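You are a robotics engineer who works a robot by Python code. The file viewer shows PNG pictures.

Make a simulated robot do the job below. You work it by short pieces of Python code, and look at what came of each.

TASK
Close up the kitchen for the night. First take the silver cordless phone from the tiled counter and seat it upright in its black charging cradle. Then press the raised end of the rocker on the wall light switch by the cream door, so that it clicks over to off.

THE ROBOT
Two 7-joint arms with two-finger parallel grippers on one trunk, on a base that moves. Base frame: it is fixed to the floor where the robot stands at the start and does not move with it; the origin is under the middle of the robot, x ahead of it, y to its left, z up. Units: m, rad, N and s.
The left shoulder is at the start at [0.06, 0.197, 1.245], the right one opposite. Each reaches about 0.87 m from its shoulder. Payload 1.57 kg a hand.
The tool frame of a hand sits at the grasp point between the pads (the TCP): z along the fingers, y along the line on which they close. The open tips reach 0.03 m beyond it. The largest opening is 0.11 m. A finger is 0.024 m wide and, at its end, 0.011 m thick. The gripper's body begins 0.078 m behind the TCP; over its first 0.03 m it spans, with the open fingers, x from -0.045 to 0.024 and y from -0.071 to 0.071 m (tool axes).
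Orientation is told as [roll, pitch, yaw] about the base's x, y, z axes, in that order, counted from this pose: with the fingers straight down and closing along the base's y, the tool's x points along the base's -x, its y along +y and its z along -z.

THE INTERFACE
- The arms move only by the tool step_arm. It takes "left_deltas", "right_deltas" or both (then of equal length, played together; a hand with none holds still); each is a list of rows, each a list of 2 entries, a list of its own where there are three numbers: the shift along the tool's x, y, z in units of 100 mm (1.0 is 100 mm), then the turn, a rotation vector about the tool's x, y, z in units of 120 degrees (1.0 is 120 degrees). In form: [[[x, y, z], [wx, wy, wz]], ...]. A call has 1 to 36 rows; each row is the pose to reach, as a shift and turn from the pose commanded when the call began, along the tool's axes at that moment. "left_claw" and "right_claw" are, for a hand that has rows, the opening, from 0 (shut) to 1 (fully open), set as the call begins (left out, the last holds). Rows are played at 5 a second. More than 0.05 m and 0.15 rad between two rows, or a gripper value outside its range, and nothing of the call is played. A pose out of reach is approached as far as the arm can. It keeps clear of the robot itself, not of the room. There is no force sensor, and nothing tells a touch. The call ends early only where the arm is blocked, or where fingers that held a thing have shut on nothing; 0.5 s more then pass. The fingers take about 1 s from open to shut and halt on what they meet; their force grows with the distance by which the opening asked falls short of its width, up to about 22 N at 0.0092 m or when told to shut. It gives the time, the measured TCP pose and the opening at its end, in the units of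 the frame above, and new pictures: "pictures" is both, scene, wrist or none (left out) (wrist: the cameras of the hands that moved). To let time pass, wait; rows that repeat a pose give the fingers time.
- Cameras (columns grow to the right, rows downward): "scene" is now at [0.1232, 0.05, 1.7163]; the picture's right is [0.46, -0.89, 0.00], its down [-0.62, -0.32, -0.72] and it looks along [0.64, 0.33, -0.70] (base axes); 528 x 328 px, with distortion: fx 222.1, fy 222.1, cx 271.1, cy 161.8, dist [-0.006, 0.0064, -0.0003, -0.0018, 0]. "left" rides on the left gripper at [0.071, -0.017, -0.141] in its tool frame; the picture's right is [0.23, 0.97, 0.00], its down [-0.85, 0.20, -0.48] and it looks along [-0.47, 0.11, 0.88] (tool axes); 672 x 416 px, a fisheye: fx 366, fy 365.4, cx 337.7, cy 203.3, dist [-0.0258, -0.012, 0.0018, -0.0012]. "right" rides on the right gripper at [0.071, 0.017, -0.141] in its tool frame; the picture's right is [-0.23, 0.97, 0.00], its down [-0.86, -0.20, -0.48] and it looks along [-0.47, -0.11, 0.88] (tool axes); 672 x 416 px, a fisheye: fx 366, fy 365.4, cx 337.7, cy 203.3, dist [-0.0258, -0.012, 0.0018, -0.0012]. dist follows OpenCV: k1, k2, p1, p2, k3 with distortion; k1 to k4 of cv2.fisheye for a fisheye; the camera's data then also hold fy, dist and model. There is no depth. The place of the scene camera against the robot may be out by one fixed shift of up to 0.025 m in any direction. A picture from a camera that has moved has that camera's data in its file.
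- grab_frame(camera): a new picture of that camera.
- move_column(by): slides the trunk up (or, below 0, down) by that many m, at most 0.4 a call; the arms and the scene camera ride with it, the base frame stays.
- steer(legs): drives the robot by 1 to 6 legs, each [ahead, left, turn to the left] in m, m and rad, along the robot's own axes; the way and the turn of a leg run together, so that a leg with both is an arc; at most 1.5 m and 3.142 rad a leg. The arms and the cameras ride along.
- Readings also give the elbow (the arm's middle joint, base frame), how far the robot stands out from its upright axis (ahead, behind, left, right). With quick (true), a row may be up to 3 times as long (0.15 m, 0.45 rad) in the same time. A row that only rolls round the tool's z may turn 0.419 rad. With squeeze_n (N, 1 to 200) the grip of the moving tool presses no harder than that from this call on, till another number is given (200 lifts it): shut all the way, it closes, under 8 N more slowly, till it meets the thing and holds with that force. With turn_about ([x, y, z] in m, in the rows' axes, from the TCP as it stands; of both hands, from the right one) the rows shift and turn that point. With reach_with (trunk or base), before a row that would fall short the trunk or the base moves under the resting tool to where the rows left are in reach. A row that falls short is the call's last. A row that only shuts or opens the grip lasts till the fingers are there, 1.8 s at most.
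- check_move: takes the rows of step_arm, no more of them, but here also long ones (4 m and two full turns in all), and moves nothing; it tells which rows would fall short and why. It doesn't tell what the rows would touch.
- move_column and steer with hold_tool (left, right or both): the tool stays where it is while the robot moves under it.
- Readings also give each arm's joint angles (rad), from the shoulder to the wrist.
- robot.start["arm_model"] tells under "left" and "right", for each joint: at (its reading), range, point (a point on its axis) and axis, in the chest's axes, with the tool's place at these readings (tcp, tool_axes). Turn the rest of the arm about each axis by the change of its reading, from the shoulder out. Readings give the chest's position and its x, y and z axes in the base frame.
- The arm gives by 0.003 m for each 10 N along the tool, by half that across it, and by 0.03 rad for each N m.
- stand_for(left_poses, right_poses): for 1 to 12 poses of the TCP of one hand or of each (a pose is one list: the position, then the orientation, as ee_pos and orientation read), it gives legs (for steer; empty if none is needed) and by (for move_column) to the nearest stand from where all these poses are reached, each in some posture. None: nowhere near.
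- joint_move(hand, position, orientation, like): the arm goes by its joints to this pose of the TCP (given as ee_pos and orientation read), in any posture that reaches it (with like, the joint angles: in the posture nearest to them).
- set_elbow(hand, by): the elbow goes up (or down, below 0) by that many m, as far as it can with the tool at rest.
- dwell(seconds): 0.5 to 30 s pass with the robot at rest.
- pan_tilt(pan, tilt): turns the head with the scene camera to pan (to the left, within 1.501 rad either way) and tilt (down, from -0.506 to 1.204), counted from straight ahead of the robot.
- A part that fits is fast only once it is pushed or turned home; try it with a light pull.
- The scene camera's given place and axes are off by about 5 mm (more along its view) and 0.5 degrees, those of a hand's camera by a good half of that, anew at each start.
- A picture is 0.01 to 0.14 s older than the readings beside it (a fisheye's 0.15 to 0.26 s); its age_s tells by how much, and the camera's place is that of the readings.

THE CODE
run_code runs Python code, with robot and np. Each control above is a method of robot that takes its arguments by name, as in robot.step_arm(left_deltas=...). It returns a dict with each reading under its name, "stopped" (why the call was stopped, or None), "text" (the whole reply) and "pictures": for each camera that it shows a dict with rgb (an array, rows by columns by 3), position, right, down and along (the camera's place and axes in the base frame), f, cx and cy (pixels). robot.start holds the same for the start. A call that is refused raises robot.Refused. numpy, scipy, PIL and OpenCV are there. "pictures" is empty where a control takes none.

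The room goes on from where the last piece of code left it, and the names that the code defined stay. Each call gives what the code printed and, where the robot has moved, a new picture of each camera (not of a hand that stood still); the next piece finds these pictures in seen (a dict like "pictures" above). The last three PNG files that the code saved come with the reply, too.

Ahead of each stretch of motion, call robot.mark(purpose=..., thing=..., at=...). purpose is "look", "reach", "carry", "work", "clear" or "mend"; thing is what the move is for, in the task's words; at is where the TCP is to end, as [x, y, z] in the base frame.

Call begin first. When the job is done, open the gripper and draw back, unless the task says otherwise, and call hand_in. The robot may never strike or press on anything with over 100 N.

Request:
begin()

```text
The code runs in /workdir/runs/start0.
t: 0.0
left_ee_pos: [0.3583, 0.458, 1.171]
left_orientation: [-0.002, 0.001, 0.0]
left_width: 0.1101
left_joint angles: [0.641, 0.237, -0.093, 1.855, 0.024, 1.049, -0.742]
left_elbow: [0.1421, 0.2653, 1.5397]
right_ee_pos: [0.3115, 0.0217, 1.1716]
right_orientation: [-0.002, -0.001, 0.002]
right_width: 0.11
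right_joint angles: [-0.627, 0.054, 0.094, 2.089, -0.007, 0.997, 0.724]
right_elbow: [0.1021, -0.1656, 1.5543]
trunk travel left (down, up): [-0.74, 0.25]
robot x, y, heading: [-0.001, 0.0008, 0.0]
stands out: [0.411, 0.29, 0.53, 0.289]
chest position: [0.0025, 0.0026, 1.243]
chest axes: [[1.0, 0.0, -0.0014], [0.0, 1.0, -0.0015], [0.0014, 0.0015, 1.0]]
head pan, tilt: [0.482, 0.768]
at 0 s; pictures: scene, right, left
```

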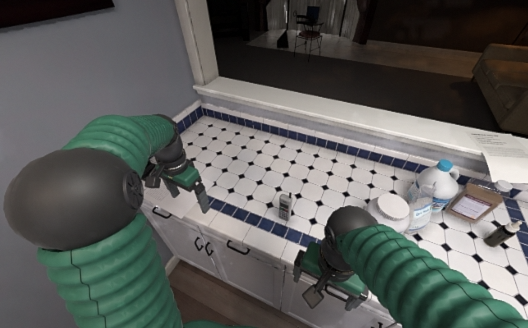

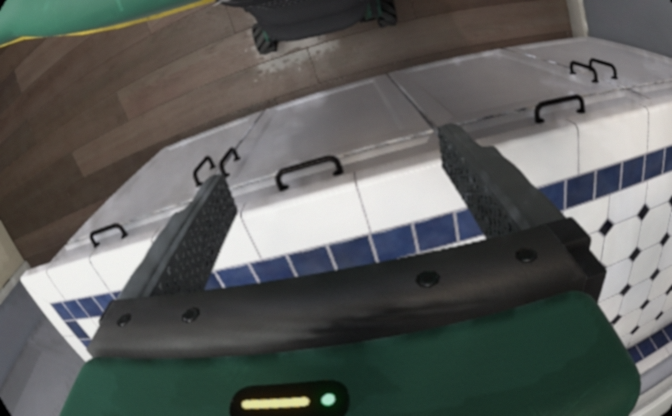

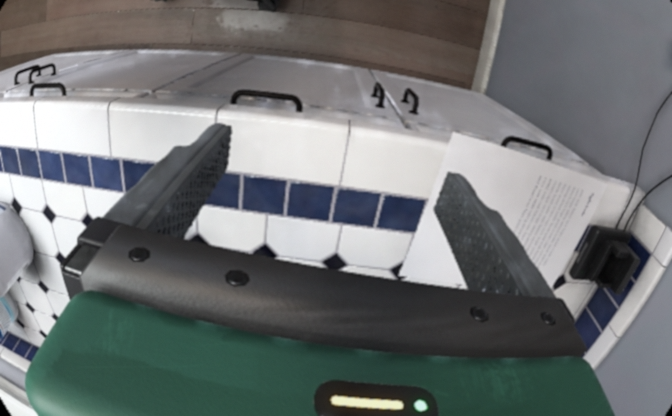

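```python
import numpy as np, cv2, json
from PIL import Image
S=robot.start
for k,v in S.items():
    if k not in('pictures',): print(k, v)
for c,p in S['pictures'].items():
    print(c,{k:v for k,v in p.items() if k!='rgb'})
def save(p,name,scale=3,crop=None):
    im=p['rgb'] if isinstance(p,dict) else p
    im=np.asarray(im).astype(np.uint8)
    if crop is not None:
        x0,y0,x1,y1=crop; im=im[y0:y1,x0:x1]
    im=cv2.resize(im,None,fx=scale,fy=scale,interpolation=cv2.INTER_CUBIC)
    Image.fromarray(im).save(name)
save(S['pictures']['scene'],'s0.png',3)
save(S['pictures']['left'],'l0.png',5,(472,130,672,380))
save(S['pictures']['scene'],'s0c.png',10,(250,170,330,240))
```

```text
stopped None
text t: 0.0
left_ee_pos: [0.3583, 0.458, 1.171]
left_orientation: [-0.002, 0.001, 0.0]
left_width: 0.1101
left_joint angles: [0.641, 0.237, -0.093, 1.855, 0.024, 1.049, -0.742]
left_elbow: [0.1421, 0.2653, 1.5397]
right_ee_pos: [0.3115, 0.0217, 1.1716]
right_orientation: [-0.002, -0.001, 0.002]
right_width: 0.11
right_joint angles: [-0.627, 0.054, 0.094, 2.089, -0.007, 0.997, 0.724]
right_elbow: [0.1021, -0.1656, 1.5543]
trunk travel left (down, up): [-0.74, 0.25]
robot x, y, heading: [-0.001, 0.0008, 0.0]
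stands out: [0.411, 0.29, 0.53, 0.289]
chest position: [0.0025, 0.0026, 1.243]
chest axes: [[1.0, 0.0, -0.0014], [0.0, 1.0, -0.0015], [0.0014, 0.0015, 1.0]]
head pan, tilt: [0.482, 0.768]
t 0.0
left_ee_pos [0.3583, 0.458, 1.171]
left_orientation [-0.002, 0.001, 0.0]
left_width 0.1101
left_joint angles [0.641, 0.237, -0.093, 1.855, 0.024, 1.049, -0.742]
left_elbow [0.1421, 0.2653, 1.5397]
right_ee_pos [0.3115, 0.0217, 1.1716]
right_orientation [-0.002, -0.001, 0.002]
right_width 0.11
right_joint angles [-0.627, 0.054, 0.094, 2.089, -0.007, 0.997, 0.724]
right_elbow [0.1021, -0.1656, 1.5543]
trunk travel left (down, up) [-0.74, 0.25]
robot x, y, heading [-0.001, 0.0008, 0.0]
stands out [0.411, 0.29, 0.53, 0.289]
chest position [0.0025, 0.0026, 1.243]
chest axes [[1.0, 0.0, -0.0014], [0.0, 1.0, -0.0015], [0.0014, 0.0015, 1.0]]
head pan, tilt [0.482, 0.768]
arm_model {'left': {'at': [0.64054, 0.23736, -0.0918, 1.85598, 0.02478, 1.04877, -0.74211], 'range': [[-2.25147, 2.25147], [-0.31416, 2.70526], [-2.56563, 2.56563], [0.03491, 2.56563], [-2.86234, 2.86234], [-2.00713, 2.00713], [-3.00197, 3.00197]], 'point': [[0.0585, 0.1955, -0.0987], [0.0583, 0.1954, 0.0013], [0.0758, 0.2083, 0.092], [0.1421, 0.2617, 0.2951], [0.219, 0.3311, 0.2768], [0.3536, 0.4545, 0.1724], [0.3537, 0.4547, 0.1024]], 'axis': [[-0.0014, -0.0015, 1.0], [-0.5976, 0.8018, 0.0004], [-0.1873, -0.1391, -0.9724], [-0.6666, 0.7451, 0.0218], [-0.6397, -0.5868, 0.4964], [-0.6759, 0.737, 0.0003], [-0.0017, -0.002, 1.0]], 'slides': [False, False, False, False, False, False, False], 'tcp': [0.354, 0.455, -0.0706], 'tool_axes': [[-1.0, 0.0, -0.0017], [-0.0001, 1.0, 0.002], [0.0017, 0.002, -1.0]]}, 'right': {'at': [-0.6264, 0.05428, 0.09425, 2.08968, -0.00698, 0.99728, 0.72414], 'range': [[-2.25147, 2.25147], [-0.31416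, 2.70526], [-2.56563, 2.56563], [0.03491, 2.56563], [-2.86234, 2.86234], [-2.00713, 2.00713], [-3.00197, 3.00197]], 'point': [[0.0585, -0.1989, -0.0992], [0.0583, -0.199, 0.0008], [0.0623, -0.1962, 0.0938], [0.0982, -0.1662, 0.3091], [0.1751, -0.0985, 0.2855], [0.3078, 0.0187, 0.1718], [0.3079, 0.0188, 0.1018]], 'axis': [[0.0014, 0.0015, -1.0], [-0.5862, 0.8102, 0.0004], [0.0426, 0.0304, 0.9986], [-0.6597, 0.7515, 0.0053], [0.6304, 0.5572, -0.5404], [-0.6625, 0.749, -0.0005], [0.0023, 0.0014, -1.0]], 'slides': [False, False, False, False, False, False, False], 'tcp': [0.3083, 0.0191, -0.0712], 'tool_axes': [[-1.0, 0.0, -0.0023], [0.0, 1.0, 0.0014], [0.0023, 0.0014, -1.0]]}}
scene {'position': array([0.1232, 0.05  , 1.7163]), 'right': array([ 4.628e-01, -8.865e-01,  7.000e-04]), 'down': array([-0.6172, -0.3228, -0.7175]), 'along': array([ 0.6363,  0.3316, -0.6965]), 'f': 222.1, 'cx': 271.1, 'cy': 161.8, 'fy': 222.1, 'dist': array([-0.006 ,  0.0064, -0.0003, -0.0018,  0.    ]), 'model': 'radial', 'age_s': 0.023}
right {'position': array([0.2411, 0.039 , 1.3121]), 'right': array([ 0.2265,  0.974 , -0.0022]), 'down': array([ 0.8561, -0.1981,  0.4774]), 'along': array([ 0.4646, -0.11  , -0.8787]), 'f': 366.0, 'cx': 337.7, 'cy': 203.3, 'fy': 365.4, 'dist': array([-0.0258, -0.012 ,  0.0018, -0.0012]), 'model': 'fisheye', 'age_s': 0.183}
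left {'position': array([0.2856, 0.4423, 1.3114]), 'right': array([-2.276e-01,  9.737e-01,  8.000e-04]), 'down': array([0.8564, 0.1997, 0.4763]), 'along': array([ 0.4636,  0.109 , -0.8793]), 'f': 366.0, 'cx': 337.7, 'cy': 203.3, 'fy': 365.4, 'dist': array([-0.0258, -0.012 ,  0.0018, -0.0012]), 'model': 'fisheye', 'age_s': 0.241}
at 0 s; pictures: s0.png, l0.png, s0c.png
```

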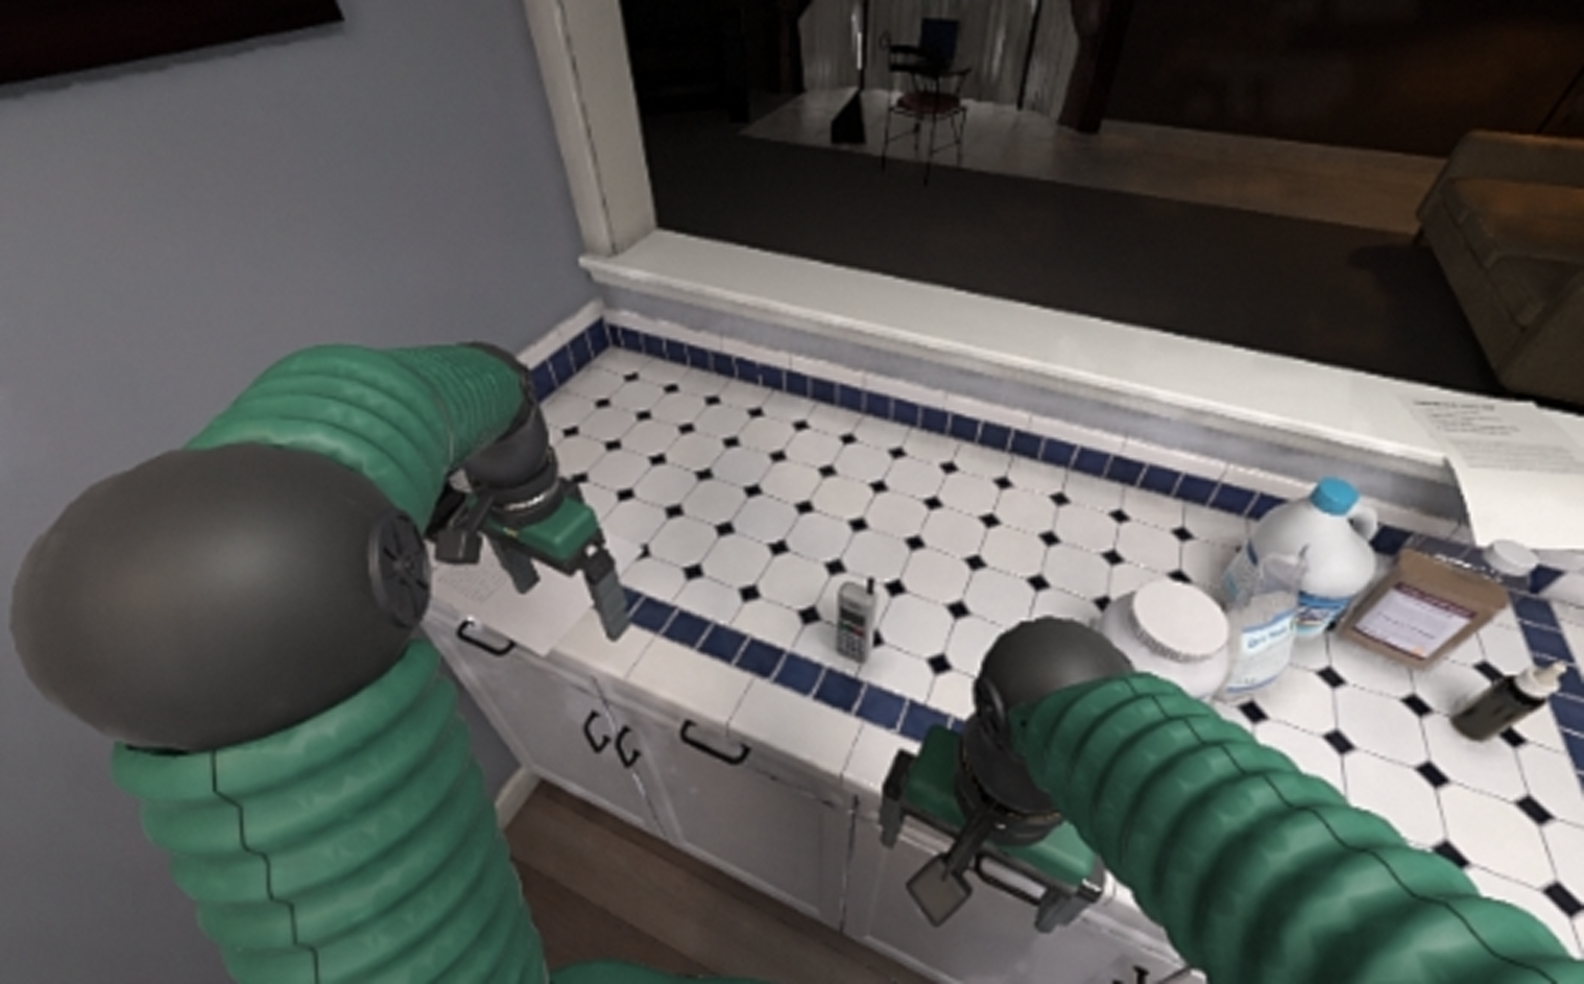

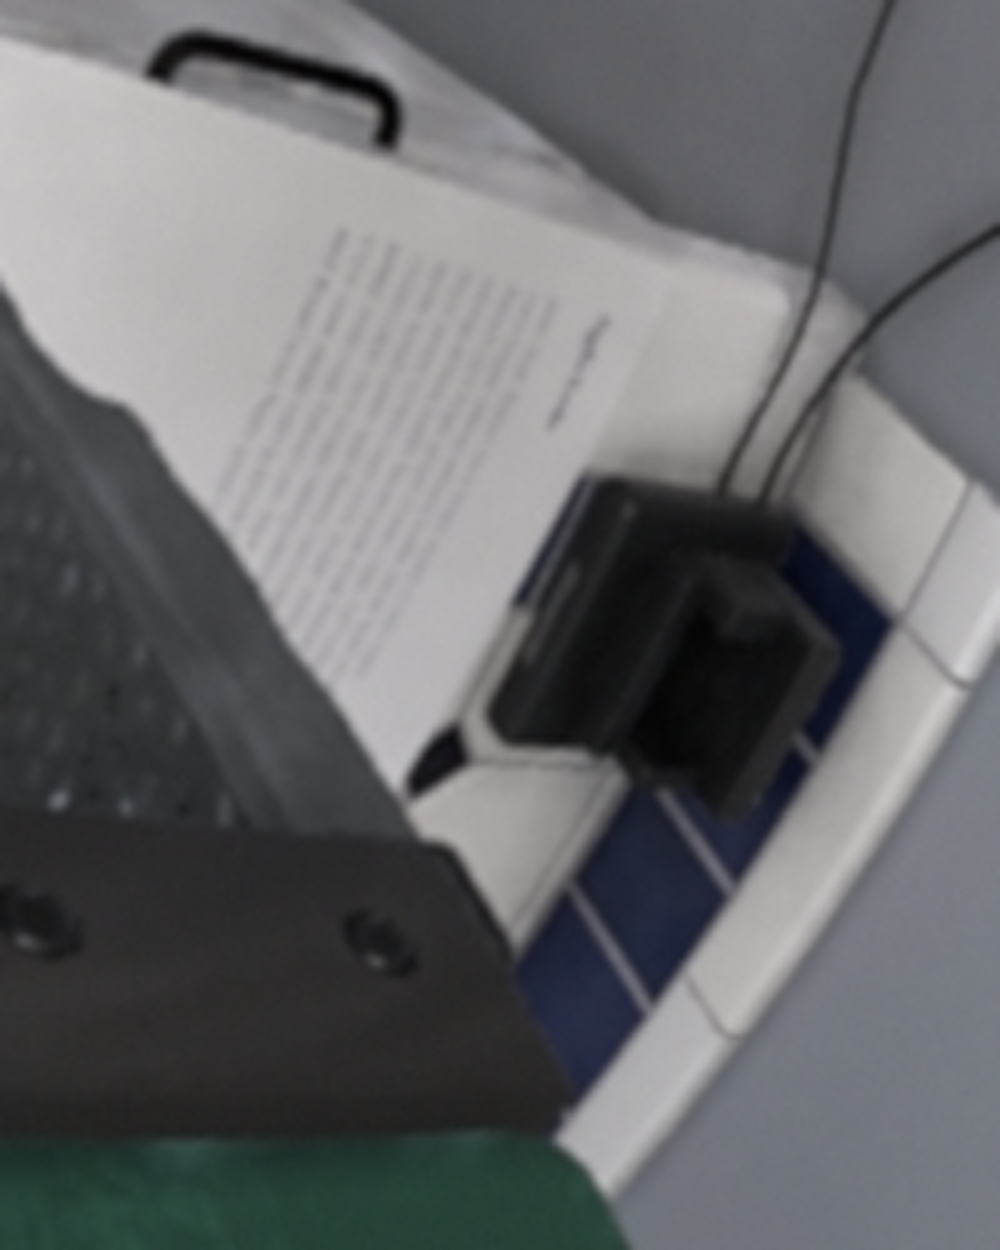

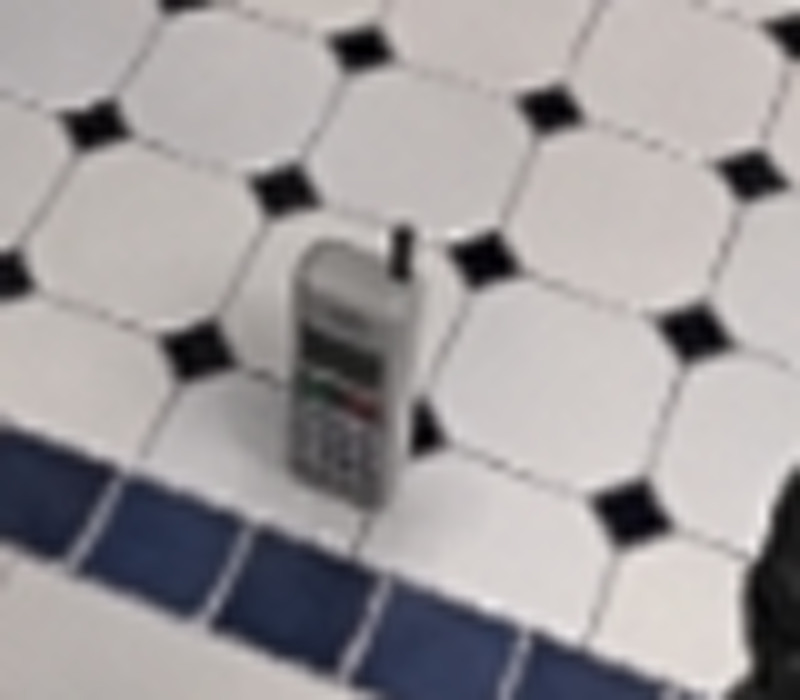

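```python
from scipy.spatial.transform import Rotation as Rot
def ray(p,uv):
    K=np.array([[p['f'],0,p['cx']],[0,p.get('fy',p['f']),p['cy']],[0,0,1.]])
    pts=np.array(uv,float).reshape(-1,1,2)
    if p['model']=='fisheye': n=cv2.fisheye.undistortPoints(pts,K,np.array(p['dist'],float))
    else: n=cv2.undistortPoints(pts,K,np.array(p['dist'],float))
    n=n.reshape(-1,2)
    d=n[:,:1]*p['right']+n[:,1:]*p['down']+p['along']
    d/=np.linalg.norm(d,axis=1,keepdims=True)
    return d[0] if len(d)==1 else d
def proj(p,X):
    X=np.array(X,float).reshape(-1,3)-p['position']
    Xc=np.stack([X@p['right'],X@p['down'],X@p['along']],1)
    K=np.array([[p['f'],0,p['cx']],[0,p.get('fy',p['f']),p['cy']],[0,0,1.]])
    if p['model']=='fisheye': uv,_=cv2.fisheye.projectPoints(Xc.reshape(-1,1,3),np.zeros(3),np.zeros(3),K,np.array(p['dist'],float))
    else: uv,_=cv2.projectPoints(Xc.reshape(-1,1,3),np.zeros(3),np.zeros(3),K,np.array(p['dist'],float))
    uv=uv.reshape(-1,2)
    uv[Xc[:,2]<=0]=-1e4
    return uv
def onz(p,uv,z):
    d=ray(p,uv); return p['position']+d*((z-p['position'][2])/d[2])
def tri(obs):
    A=np.zeros((3,3));b=np.zeros(3)
    for p,uv in obs:
        d=ray(p,uv);M=np.eye(3)-np.outer(d,d);A+=M;b+=M@p['position']
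    X=np.linalg.solve(A,b)
    return X,[np.round(proj(p,X)[0]-uv,1) for p,uv in obs]
def ortho(p,z,xr,yr,res=0.001):
    xs=np.arange(xr[1],xr[0],-res); ys=np.arange(yr[1],yr[0],-res)
    Y,X=np.meshgrid(ys,xs)
    P=np.stack([X.ravel(),Y.ravel(),np.full(X.size,z)],1)
    uv=proj(p,P).astype(np.float32).reshape(X.shape+(2,))
    return cv2.remap(np.asarray(p['rgb']).astype(np.uint8),uv[...,0],uv[...,1],cv2.INTER_CUBIC)
P0=S['pictures']
sc,lf,rt=P0['scene'],P0['left'],P0['right']
# paper corner
print(tri([(sc,(546/3-.33,657/3-.33)),(lf,(453,132))]))
print(tri([(sc,(727/3-.33,722/3-.33)),(lf,(109,103)),(rt,(577,124))]))
print(tri([(sc,(624/3-.33,680/3-.33)),(lf,(350,122))]))
print(tri([(sc,(842/3-.33,777/3-.33)),(rt,(357,177)),(lf,(35,100))]))
```

```text
(array([0.37506899, 0.59041117, 0.93427281]), [array([-1.9,  1.2]), array([-4.4,  5.5])])
(array([0.37265088, 0.26504853, 1.03268677]), [array([5.2, 5.4]), array([ 8.8, -6.4]), array([19.2, 11.8])])
(array([0.396823  , 0.47842131, 0.92724696]), [array([-1.7,  1.9]), array([-3.5,  7.6])])
(array([0.39144844, 0.09609699, 1.00246407]), [array([17.5, 10.8]), array([76.5, -5.9]), array([-10.1,  -5.3])])
at 0 s; pictures: none, as the robot has not moved
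```

```python
def grid(im,xr,yr,res,step=0.1):
    im=im.copy()
    for x in np.arange(np.ceil(xr[0]/step)*step,xr[1],step):
        r=int(round((xr[1]-x)/res)); cv2.line(im,(0,r),(im.shape[1],r),(255,255,0),1); cv2.putText(im,'%.2f'%x,(2,r-2),0,0.4,(255,0,0),1)
    for y in np.arange(np.ceil(yr[0]/step)*step,yr[1],step):
        c=int(round((yr[1]-y)/res)); cv2.line(im,(c,0),(c,im.shape[0]),(255,255,0),1); cv2.putText(im,'%.2f'%y,(c+2,12),0,0.4,(255,0,0),1)
    return im
xr=(0.3,0.75);yr=(-0.4,1.1)
ims=[grid(ortho(p,0.92,xr,yr),xr,yr,0.001) for p in (sc,lf,rt)]
Image.fromarray(np.vstack(ims)).save('o.png')
```

```text
at 0 s; pictures: o.png
```

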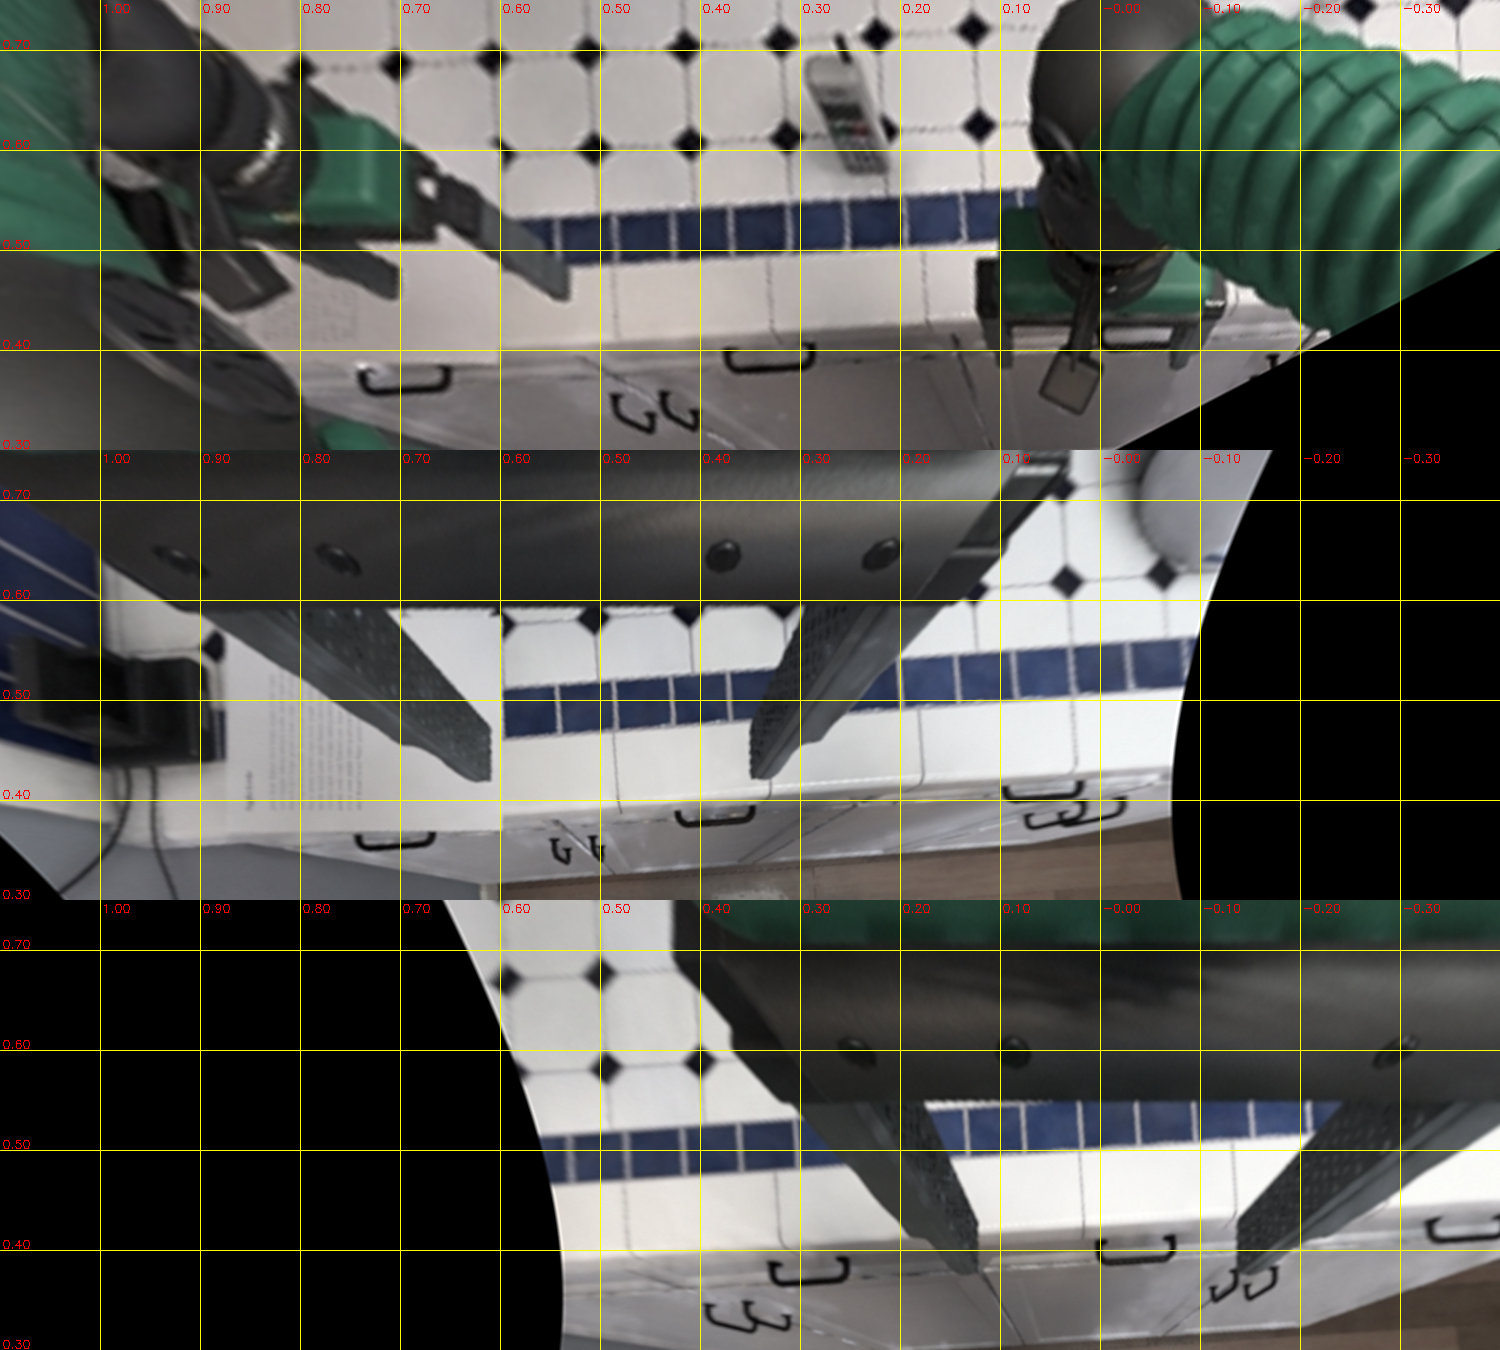

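```python
from scipy.optimize import least_squares
def diamond(p,xy,z=0.92,r=0.022):
    res=0.0005
    c=np.array(xy,float)
    for it in range(3):
        xr=(c[0]-r,c[0]+r);yr=(c[1]-r,c[1]+r)
        g=ortho(p,z,xr,yr,res).astype(float).mean(2)
        hi=np.percentile(g,80);lo=g.min()
        w=np.clip((hi+lo)/2-g,0,None)
        rr,cc=np.indices(g.shape)
        c=np.array([xr[1]-res*(w*rr).sum()/w.sum(),yr[1]-res*(w*cc).sum()/w.sum()])
    return c,proj(p,[c[0],c[1],z])[0]
# lattice index (i: row away from robot, j: to the left), j=0 at y~0.12
def guess(i,j,dx=0): return (0.624+dx+0.0955*i-0.0057*j,0.121+0.0965*j+0.005*i)
obsS={}
for i,js in {0:[0,2,3,4],1:[0,1,2,3,4,5,6],2:[0,1,2,3,4,5,6,7],3:[-1,0,1,2,3,4,5,6,7,8],4:[-1,0,1,2,3,4,5,6,7,8]}.items():
    for j in js:
        c,uv=diamond(sc,guess(i,j)); obsS[(i,j)]=uv; print(i,j,np.round(c,4))
obsL={}
for k,xy in {(0,-1):(0.618,0.032),(0,-2):(0.625,-0.062)}.items():
    c,uv=diamond(lf,xy,r=0.018); obsL[k]=uv; print('L',k,c)
obsR={}
for k,xy in {(0,3):(0.589,0.399),(0,4):(0.583,0.494),(1,4):(0.678,0.5),(1,5):(0.67,0.594)}.items():
    c,uv=diamond(rt,xy,r=0.018); obsR[k]=uv; print('R',k,c)
save(lf,'l1.png',3,(0,90,460,330))
save(sc,'s1.png',8,(130,150,230,230))
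save(sc,'s2.png',8,(280,230,380,320))
```

```text
0 0 [0.6243 0.1211]
0 2 [0.6127 0.3133]
0 3 [0.6065 0.41  ]
0 4 [0.6013 0.5061]
1 0 [0.7206 0.1273]
1 1 [0.7149 0.2232]
1 2 [0.7088 0.3197]
1 3 [0.7028 0.4155]
1 4 [0.6972 0.5122]
1 5 [0.6917 0.6076]
1 6 [0.685 0.704]
2 0 [0.8168 0.1327]
2 1 [0.8113 0.2296]
2 2 [0.8052 0.3254]
2 3 [0.7992 0.4212]
2 4 [0.7932 0.5181]
2 5 [0.7882 0.614 ]
2 6 [0.7823 0.71  ]
2 7 [0.7763 0.8068]
3 -1 [0.9192 0.0426]
3 0 [0.9131 0.1387]
3 1 [0.9076 0.2353]
3 2 [0.9018 0.3318]
3 3 [0.8961 0.4277]
3 4 [0.8899 0.524 ]
3 5 [0.8837 0.6199]
3 6 [0.8787 0.716 ]
3 7 [0.8728 0.8119]
3 8 [0.8671 0.9081]
4 -1 [1.0161 0.0487]
4 0 [1.0101 0.1445]
4 1 [1.0041 0.2409]
4 2 [0.9981 0.337 ]
4 3 [0.9917 0.433 ]
4 4 [0.9861 0.5295]
4 5 [0.9807 0.6255]
4 6 [0.9745 0.7216]
4 7 [0.9693 0.8178]
4 8 [0.963 0.914]
L (0, -1) [0.61865669 0.03319094]
L (0, -2) [ 0.62776944 -0.06266955]
R (0, 3) [0.58829848 0.40064832]
R (0, 4) [0.58231305 0.49408949]
R (1, 4) [0.67592954 0.50005686]
R (1, 5) [0.66959345 0.59359063]
at 0 s; pictures: l1.png, s1.png, s2.png
```

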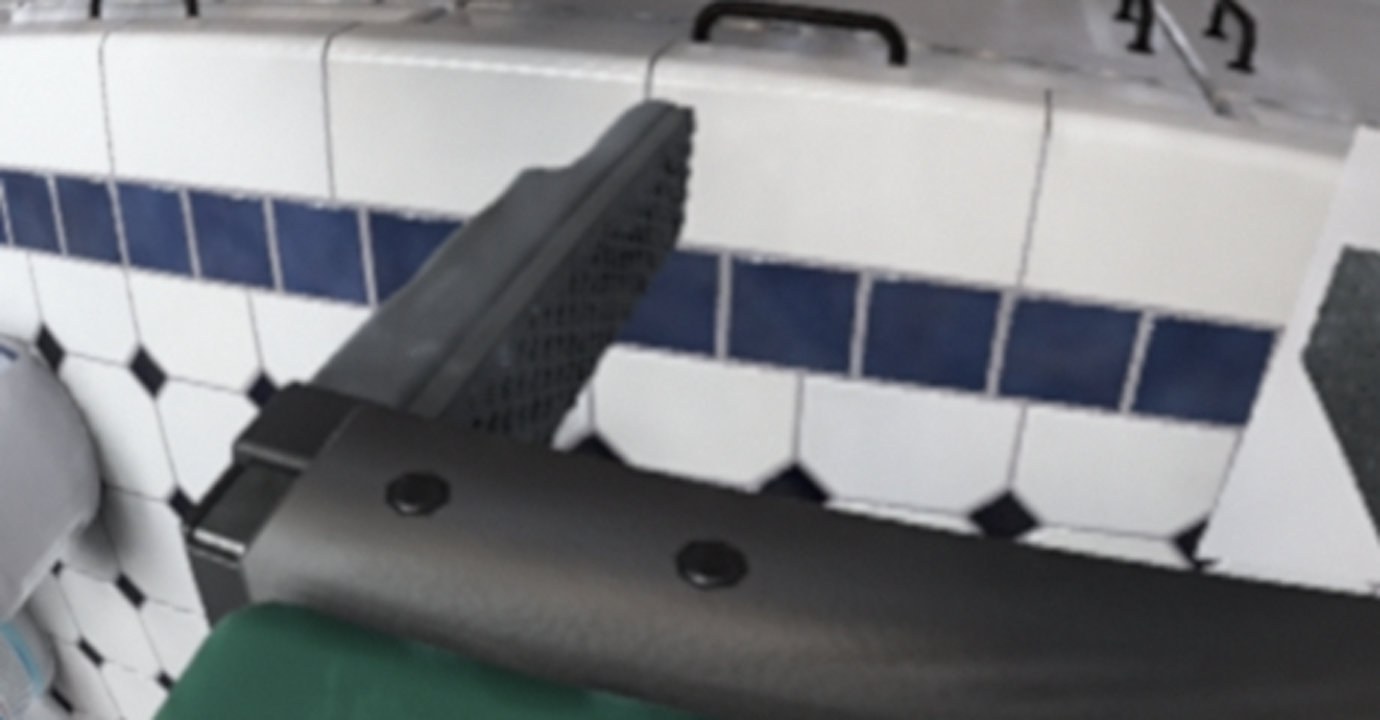

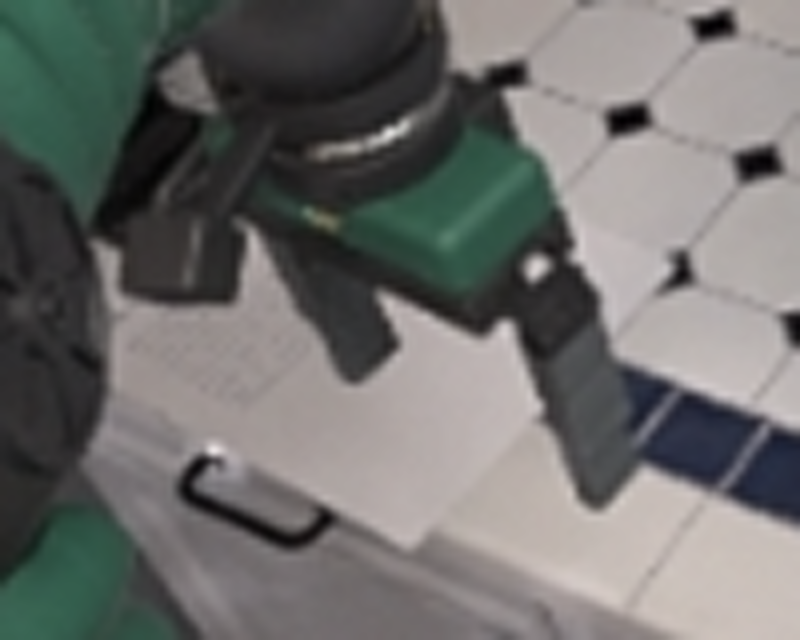

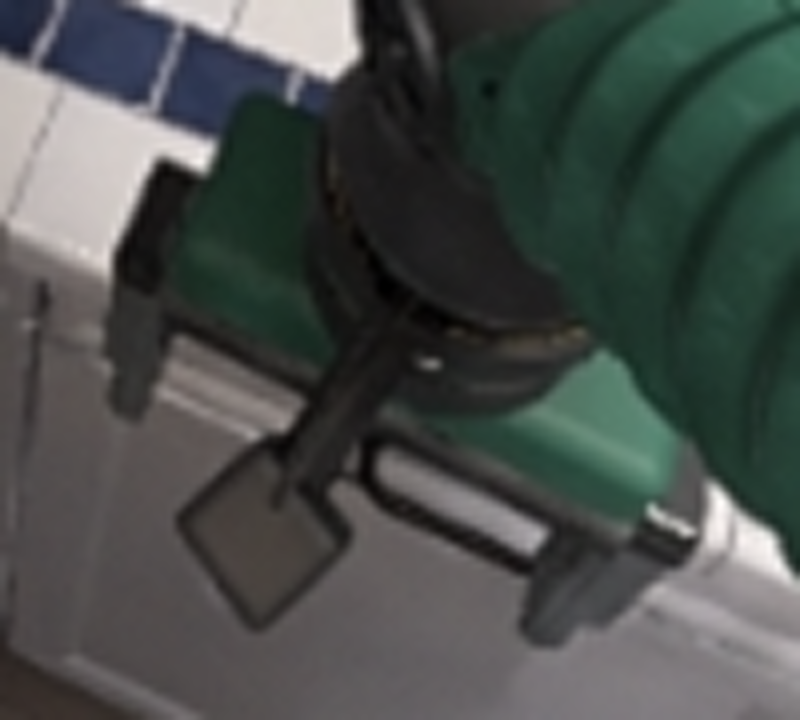

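```python
obsL[(0,4)]=np.array([1005/3-.33,517/3-.33])
def adj(p,dt,dw):
    q=dict(p);R=Rot.from_rotvec(dw).as_matrix()
    q['position']=p['position']+dt
    for k in('right','down','along'): q[k]=R@p[k]
    return q
def lat(par,i,j):
    x0,y0,z,th,s=par
    return np.array([x0+s*(i*np.cos(th)-j*np.sin(th)),y0+s*(i*np.sin(th)+j*np.cos(th)),z])
def up(u,v,s,x0=0,y0=0): return np.array([x0+(u+.5)/s-.5,y0+(v+.5)/s-.5])
tips=[(np.array([0.3583-0.011,0.458-0.055-0.009,1.141]),up(603,510,8,130,150)),
      (np.array([0.3583-0.011,0.458+0.055,1.141]),up(356,385,8,130,150)),
      (np.array([0.3583+0.011,0.458+0.055,1.141]),up(400,347,8,130,150)),
      (np.array([0.3115-0.011,0.0217+0.060,1.1416]),up(125,415,8,280,230)),
      (np.array([0.3115-0.011,0.0217-0.060,1.1416]),up(540,642,8,280,230))]
def res(x):
    par=x[:5];r=[]
    cs=[adj(sc,x[5:8],x[8:11]),adj(lf,x[11:14],x[14:17]),adj(rt,x[17:20],x[20:23])]
    for c,o in zip(cs,(obsS,obsL,obsR)):
        for k,uv in o.items(): r+=list((proj(c,lat(par,*k))[0]-uv)/0.4)
    for X,uv in tips: r+=list((proj(cs[0],X)[0]-uv)/0.8)
    r+=list(x[5:8]/0.014)+list(x[8:11]/0.007)+list(x[11:14]/0.0025)+list(x[14:17]/0.005)+list(x[17:20]/0.0025)+list(x[20:23]/0.005)
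    return np.array(r)
sol=least_squares(res,np.r_[0.62,0.12,0.91,0.06,0.096,np.zeros(18)])
x=sol.x;np.set_printoptions(precision=4,suppress=True,linewidth=150)
print(x[:5],'\n',x[5:].reshape(-1,3),sol.cost); print(sol.fun[-42:])
print(np.sqrt(np.diag(np.linalg.inv(sol.jac.T@sol.jac)))[:11])
LAT=x[:5].copy();X0=x.copy()
sc0=adj(sc,x[5:8],x[8:11]);lf0=adj(lf,x[11:14],x[14:17]);ZC=LAT[2]
for n,uv in dict(fl=(288,472),fr=(378,512)).items(): print(n,onz(sc0,up(*uv,10,250,170),ZC))
for n,uv in dict(a=(590,475),b=(487,725),c=(510,745),d=(615,752)).items(): print(n,onz(lf0,up(*uv,5,472,130),ZC))
```

```text
[0.5868 0.1328 0.9391 0.1387 0.0897] 
 [[ 0.0154 -0.0093 -0.0151]
 [-0.0062  0.0241  0.0679]
 [ 0.0398  0.0008  0.018 ]
 [ 0.0862 -0.066  -0.1427]
 [-0.0059  0.0024  0.0014]
 [ 0.0018  0.0062  0.0453]] 1414.032769756385
[ -2.1832 -19.0652   1.5338   9.227    0.3274  11.685   -2.1135   3.4554  -0.9254  -0.4767   1.8664  -0.6219   2.4057  -3.395    2.3316  -7.2651
   5.5452  -8.7833   5.2933  -8.7546  -1.6493   1.2392  -3.2056   6.1711   1.1003  -0.6636  -1.081   -0.8846   3.4392   9.705   15.9382   0.3232
   7.186   17.2326 -13.2017 -28.544   -2.3453   0.9448   0.5417   0.3651   1.2431   9.0549]
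[0.0033 0.0013 0.0048 0.0029 0.0007 0.0021 0.0019 0.0027 0.0023 0.0031 0.0028]
fl [0.535  0.2553 0.9391]
fr [0.5378 0.2172 0.9391]
a [0.6021 0.9479 0.9391]
b [0.7231 0.9649 0.9391]
c [0.7361 0.9873 0.9391]
d [0.7487 1.0661 0.9391]
at 0 s; pictures: none, as the robot has not moved
```

```python
obsL[(0,4)]=up(1005,517,3,0,90)
sol=least_squares(res,np.r_[0.62,0.12,0.91,0.06,0.096,np.zeros(18)])
x=sol.x
print(x[:5],'\n',x[5:].reshape(-1,3),sol.cost); print(sol.fun[-42:])
print(np.sqrt(np.diag(np.linalg.inv(sol.jac.T@sol.jac)))[:11])
LAT=x[:5].copy();X0=x.copy()
sc0=adj(sc,x[5:8],x[8:11]);lf0=adj(lf,x[11:14],x[14:17]);ZC=LAT[2]
for n,uv in dict(fl=(288,472),fr=(378,512)).items(): print(n,onz(sc0,up(*uv,10,250,170),ZC))
for n,uv in dict(a=(590,475),b=(487,725),c=(510,745),d=(615,752)).items(): print(n,onz(lf0,up(*uv,5,472,130),ZC))
def avg(cam,n=6):
    ps=[robot.grab_frame(camera=cam) for _ in range(n)]
    ps=[p['pictures'][cam] if 'pictures' in p else p for p in ps]
    q=dict(ps[-1]);q['rgb']=np.mean([p['rgb'].astype(float) for p in ps],0)
    return q
lfa=avg('left');sca=avg('scene')
def gam(p,g=0.5):
    im=p['rgb'] if isinstance(p,dict) else p
    return (255*(np.clip(np.asarray(im,float),0,255)/255)**g)
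save(gam(lfa,0.45),'l0.png',10,(555,210,655,305))
save(sca,'s0c.png',16,(268,186,304,228))
```

```text
[0.6143 0.1244 0.9134 0.0673 0.0959] 
 [[-0.0055 -0.0003 -0.0099]
 [ 0.0005  0.0018  0.0069]
 [ 0.002  -0.0012 -0.0012]
 [ 0.0066 -0.0012 -0.0084]
 [-0.0002  0.001   0.0008]
 [ 0.0023 -0.0005  0.0027]] 6.900442992199407
[ 0.3489  0.6218  0.1072 -1.0219 -0.3589  0.3549  0.0496  0.2332  0.0824 -0.0869  0.1098 -0.1486 -0.079  -0.0224 -0.4532 -0.3397  0.8862 -0.0109
  0.4219 -0.2595  0.5152  0.3949 -0.7791 -0.0458 -0.3911 -0.0209 -0.7058  0.0779  0.2597  0.9841  0.8081 -0.4912 -0.4739  1.3165 -0.2369 -1.6778
 -0.0803  0.4109  0.3022  0.4686 -0.1053  0.5457]
[0.0039 0.0014 0.0052 0.0029 0.0008 0.0021 0.0019 0.0027 0.0022 0.0031 0.0028]
fl [0.5669 0.255  0.9134]
fr [0.5674 0.2147 0.9134]
a [0.4495 0.8889 0.9134]
b [0.5484 0.9079 0.9134]
c [0.5555 0.9259 0.9134]
d [0.553  0.9868 0.9134]
at 0 s; pictures: l0.png, s0c.png
```

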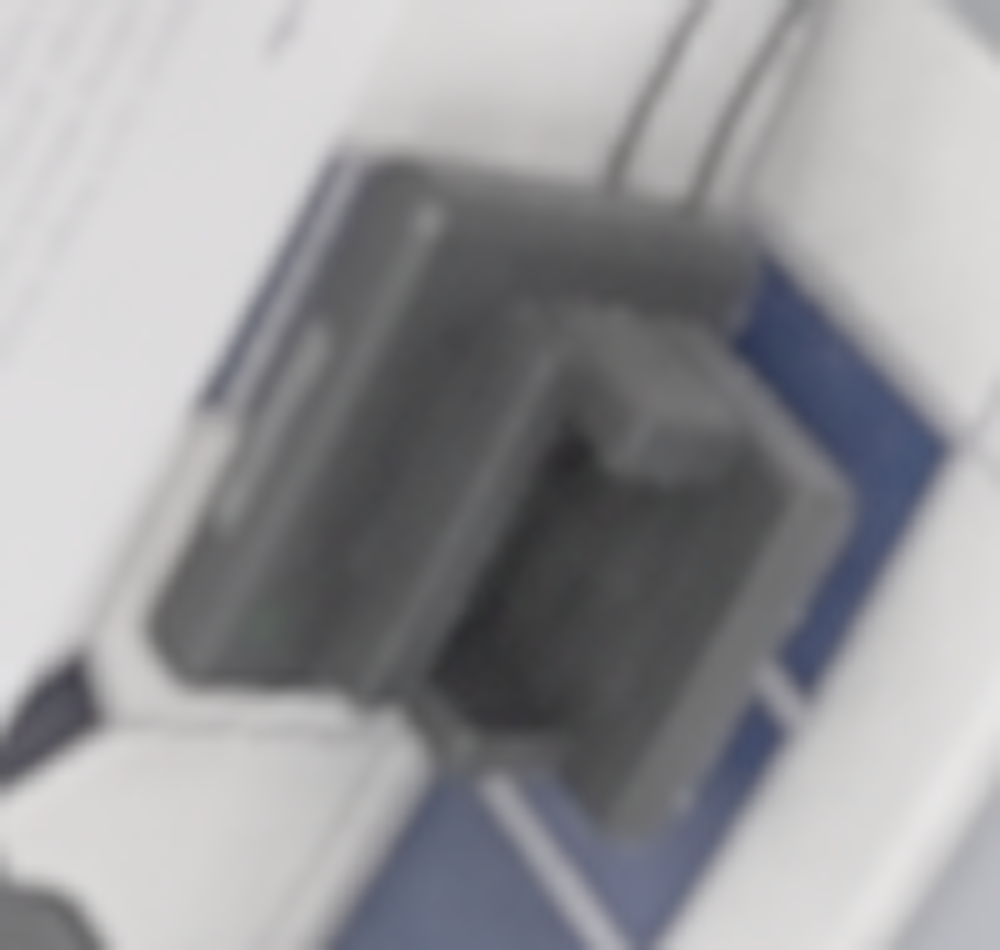

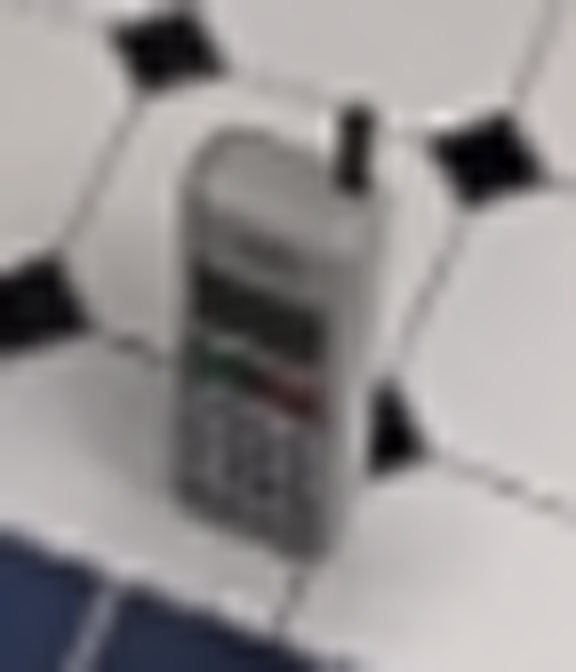

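```python
def Rz(a): return Rot.from_euler('z',a).as_matrix()
def boxedges(c,R,lo,hi):
    E=[]
    import itertools
    V=list(itertools.product(*zip(lo,hi)))
    for a in V:
        for b in V:
            if a<b and sum(u!=v for u,v in zip(a,b))==1: E.append((c+R@np.array(a),c+R@np.array(b)))
    return E
def overlay(p,edges,name,scale,crop,g=1.0,col=(255,0,0)):
    x0,y0,x1,y1=crop
    im=gam(p,g)[y0:y1,x0:x1].astype(np.uint8)
    im=cv2.resize(im,None,fx=scale,fy=scale,interpolation=cv2.INTER_CUBIC)
    for e in edges:
        a,b=e[:2]
        uv=proj(p,np.linspace(a,b,8)); uv=(uv-[x0,y0]+.5)*scale-.5
        cv2.polylines(im,[np.round(uv*16).astype(np.int32)],False,e[2] if len(e)>2 else col,1,cv2.LINE_AA,4)
    if name: Image.fromarray(im).save(name)
    return im
sc0['rgb']=sca['rgb'];lf0['rgb']=lfa['rgb']
c=np.array([0.580,0.236,ZC])
E=boxedges(c,Rz(0.03),(-0.014,-0.024,0),(0.014,0.024,0.14))+boxedges(c,Rz(0.03),(0.001,-0.019,0.14),(0.008,-0.012,0.165))
overlay(sc0,E,'a.png',20,(268,186,304,228))
c=np.array([0.497,0.940,ZC]);R=Rz(-0.1)
E=boxedges(c,R,(-0.052,-0.045,0),(0.052,0.045,0.025))+boxedges(c,R,(-0.034,-0.012,0.025),(0.034,0.034,0.06))
overlay(lf0,E,'b.png',10,(555,210,655,305),0.45)
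```

```text
at 0 s; pictures: a.png, b.png
```

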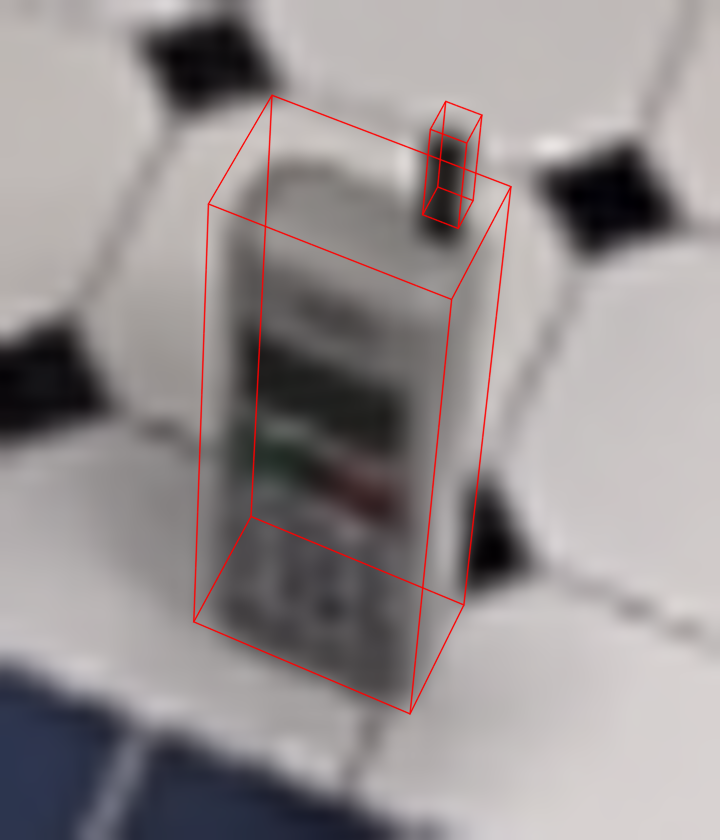

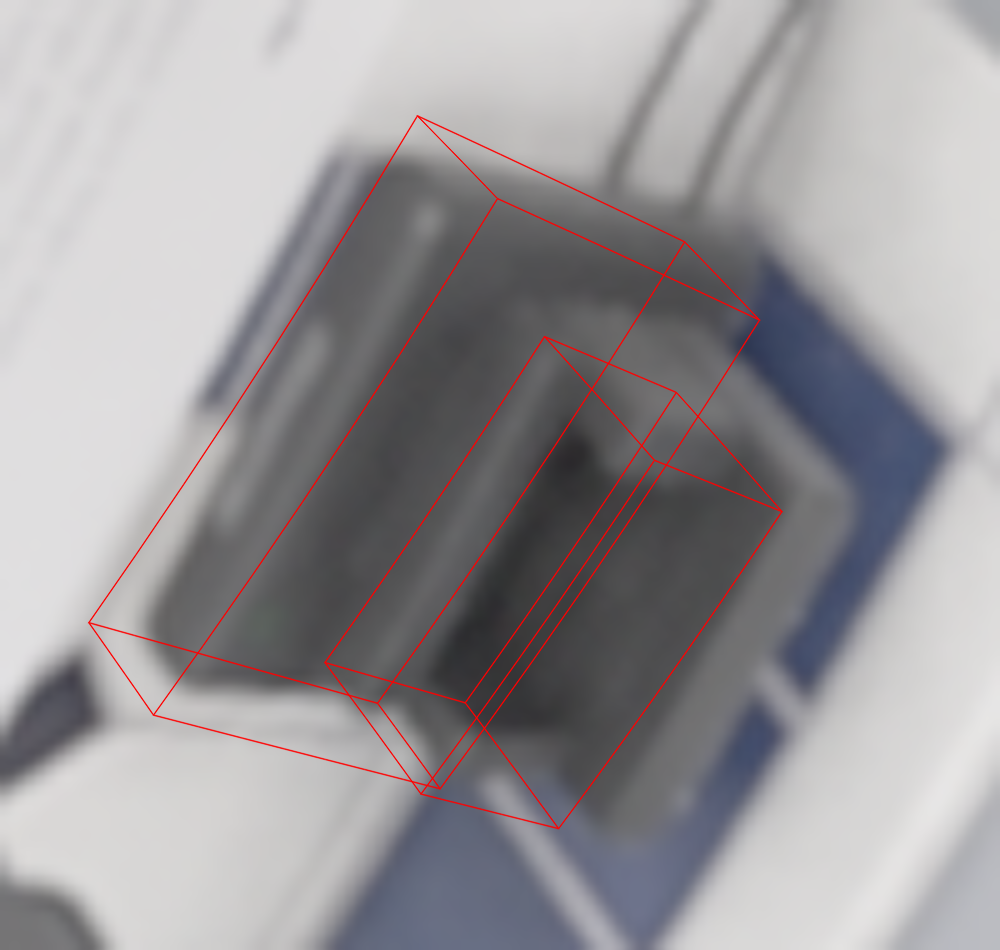

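```python
from scipy.spatial.transform import Slerp
from scipy.interpolate import CubicSpline, PchipInterpolator
R0=np.diag([-1.,1,-1])
def Rof(o): return Rot.from_euler('xyz',o).as_matrix()@R0
def oof(R): return Rot.from_matrix(R@R0.T).as_euler('xyz')
last=dict(S)
def pose(h,r=None):
    r=r or last
    return np.array(r[h+'_ee_pos']),Rof(r[h+'_orientation'])
def mkrows(start,wps,vmax=0.035,wmax=0.11,n=None,ease=True):
    p0,Ra=start
    Ps=np.array([p0]+[w[0] for w in wps]);Rs=[Ra]+[w[1] for w in wps]
    rv=np.array([Rot.from_matrix(Ra.T@R).as_rotvec() for R in Rs])
    seg=[max(np.linalg.norm(Ps[i+1]-Ps[i])/vmax,Rot.from_matrix(Rs[i].T@Rs[i+1]).magnitude()/wmax,1e-3) for i in range(len(wps))]
    T=np.r_[0,np.cumsum(seg)]
    fp=PchipInterpolator(T,Ps);fr=PchipInterpolator(T,rv)
    if n is None: n=int(min(36,max(2,np.ceil(T[-1]*1.3)+1)))
    s=np.arange(1,n+1)/n
    if ease: s=0.4*s+0.6*(3*s**2-2*s**3)
    return [[list(map(float,Ra.T@(fp(t)-p0)/0.1)),list(map(float,fr(t)/np.radians(120)))] for t in s*T[-1]]
CMD={h:pose(h) for h in('left','right')}
def go(h,wps,claw=None,pictures='none',vmax=0.035,wmax=0.11,n=None,**kw):
    global last
    rows=mkrows(CMD[h],wps,vmax,wmax,n)
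    a={h+'_deltas':rows}
    if claw is not None: a[h+'_claw']=claw
    r=robot.step_arm(pictures=pictures,**a,**kw); last=r
    CMD[h]=(np.array(wps[-1][0],float),wps[-1][1]) if not r['stopped'] else pose(h)
    print('t',r['t'],'stopped',r['stopped'],r[h+'_ee_pos'],r[h+'_orientation'],r[h+'_width'],'err',np.array(r[h+'_ee_pos'])-wps[-1][0])
    return r
Rg=Rof([0,np.radians(-27),0.04])
G=np.array([0.580,0.236,ZC+0.103])-0.008*Rg[:,2]
pre=G-0.085*Rg[:,2]
print(G,pre)
print(robot.check_move(left_deltas=mkrows(CMD['left'],[(pre,Rg),(G,Rg)]))['text'])
r=robot.stand_for(left_poses=[[0.495,0.95,1.04,0,np.radians(-27),1.63],[0.495,0.95,1.13,0,np.radians(-27),1.63]])
print(r['text'])
```

```text
[0.5764 0.2359 1.0235] [0.5378 0.2343 1.0992]
every row is in reach
legs: [[0.15, 0.3, 0.0]]
by: 0.0
at 0 s; pictures: scene
```

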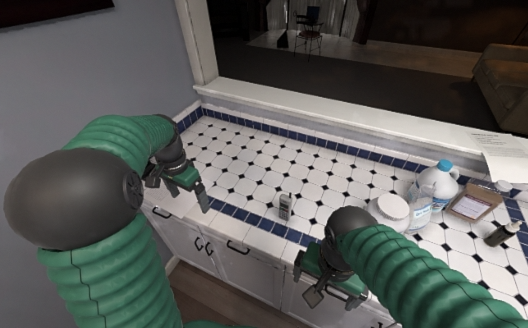

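```python
robot.mark(purpose='reach',thing='silver cordless phone',at=[float(v) for v in G])
r=go('left',[(np.array([0.47,0.29,1.15]),Rof([0,np.radians(-19),0.03])),(pre,Rg)],claw=0.8)
print(r['text'])
L1=avg('left');S1=avg('scene')
save(L1,'a.png',2);save(S1,'b.png',3)
```

```text
t 3.2 stopped None [0.5346, 0.2349, 1.0976] [0.004, -0.468, 0.042] 0.0878 err [-0.0032  0.0006 -0.0016]
t: 3.2
left_ee_pos: [0.5346, 0.2349, 1.0976]
left_orientation: [0.004, -0.468, 0.042]
left_width: 0.0878
left_joint angles: [0.133, 0.332, 0.051, 2.094, 0.003, 0.246, -0.051]
left_elbow: [0.1933, 0.2159, 1.526]
right_ee_pos: [0.3112, 0.0216, 1.1716]
right_orientation: [-0.002, 0.001, 0.002]
right_width: 0.11
right_joint angles: [-0.628, 0.056, 0.096, 2.087, -0.009, 1.0, 0.728]
right_elbow: [0.1001, -0.1642, 1.5543]
left joints allow a turn about the tool's z of: [4.014, -3.84]
trunk travel left (down, up): [-0.74, 0.25]
robot x, y, heading: [-0.001, 0.0008, 0.0]
stands out: [0.561, 0.29, 0.296, 0.29]
chest position: [0.0023, 0.0007, 1.2433]
chest axes: [[1.0, 0.0, -0.0015], [0.0, 1.0, -0.0008], [0.0015, 0.0008, 1.0]]
head pan, tilt: [0.482, 0.768]
at 3 s; pictures: scene, left, a.png, b.png
```

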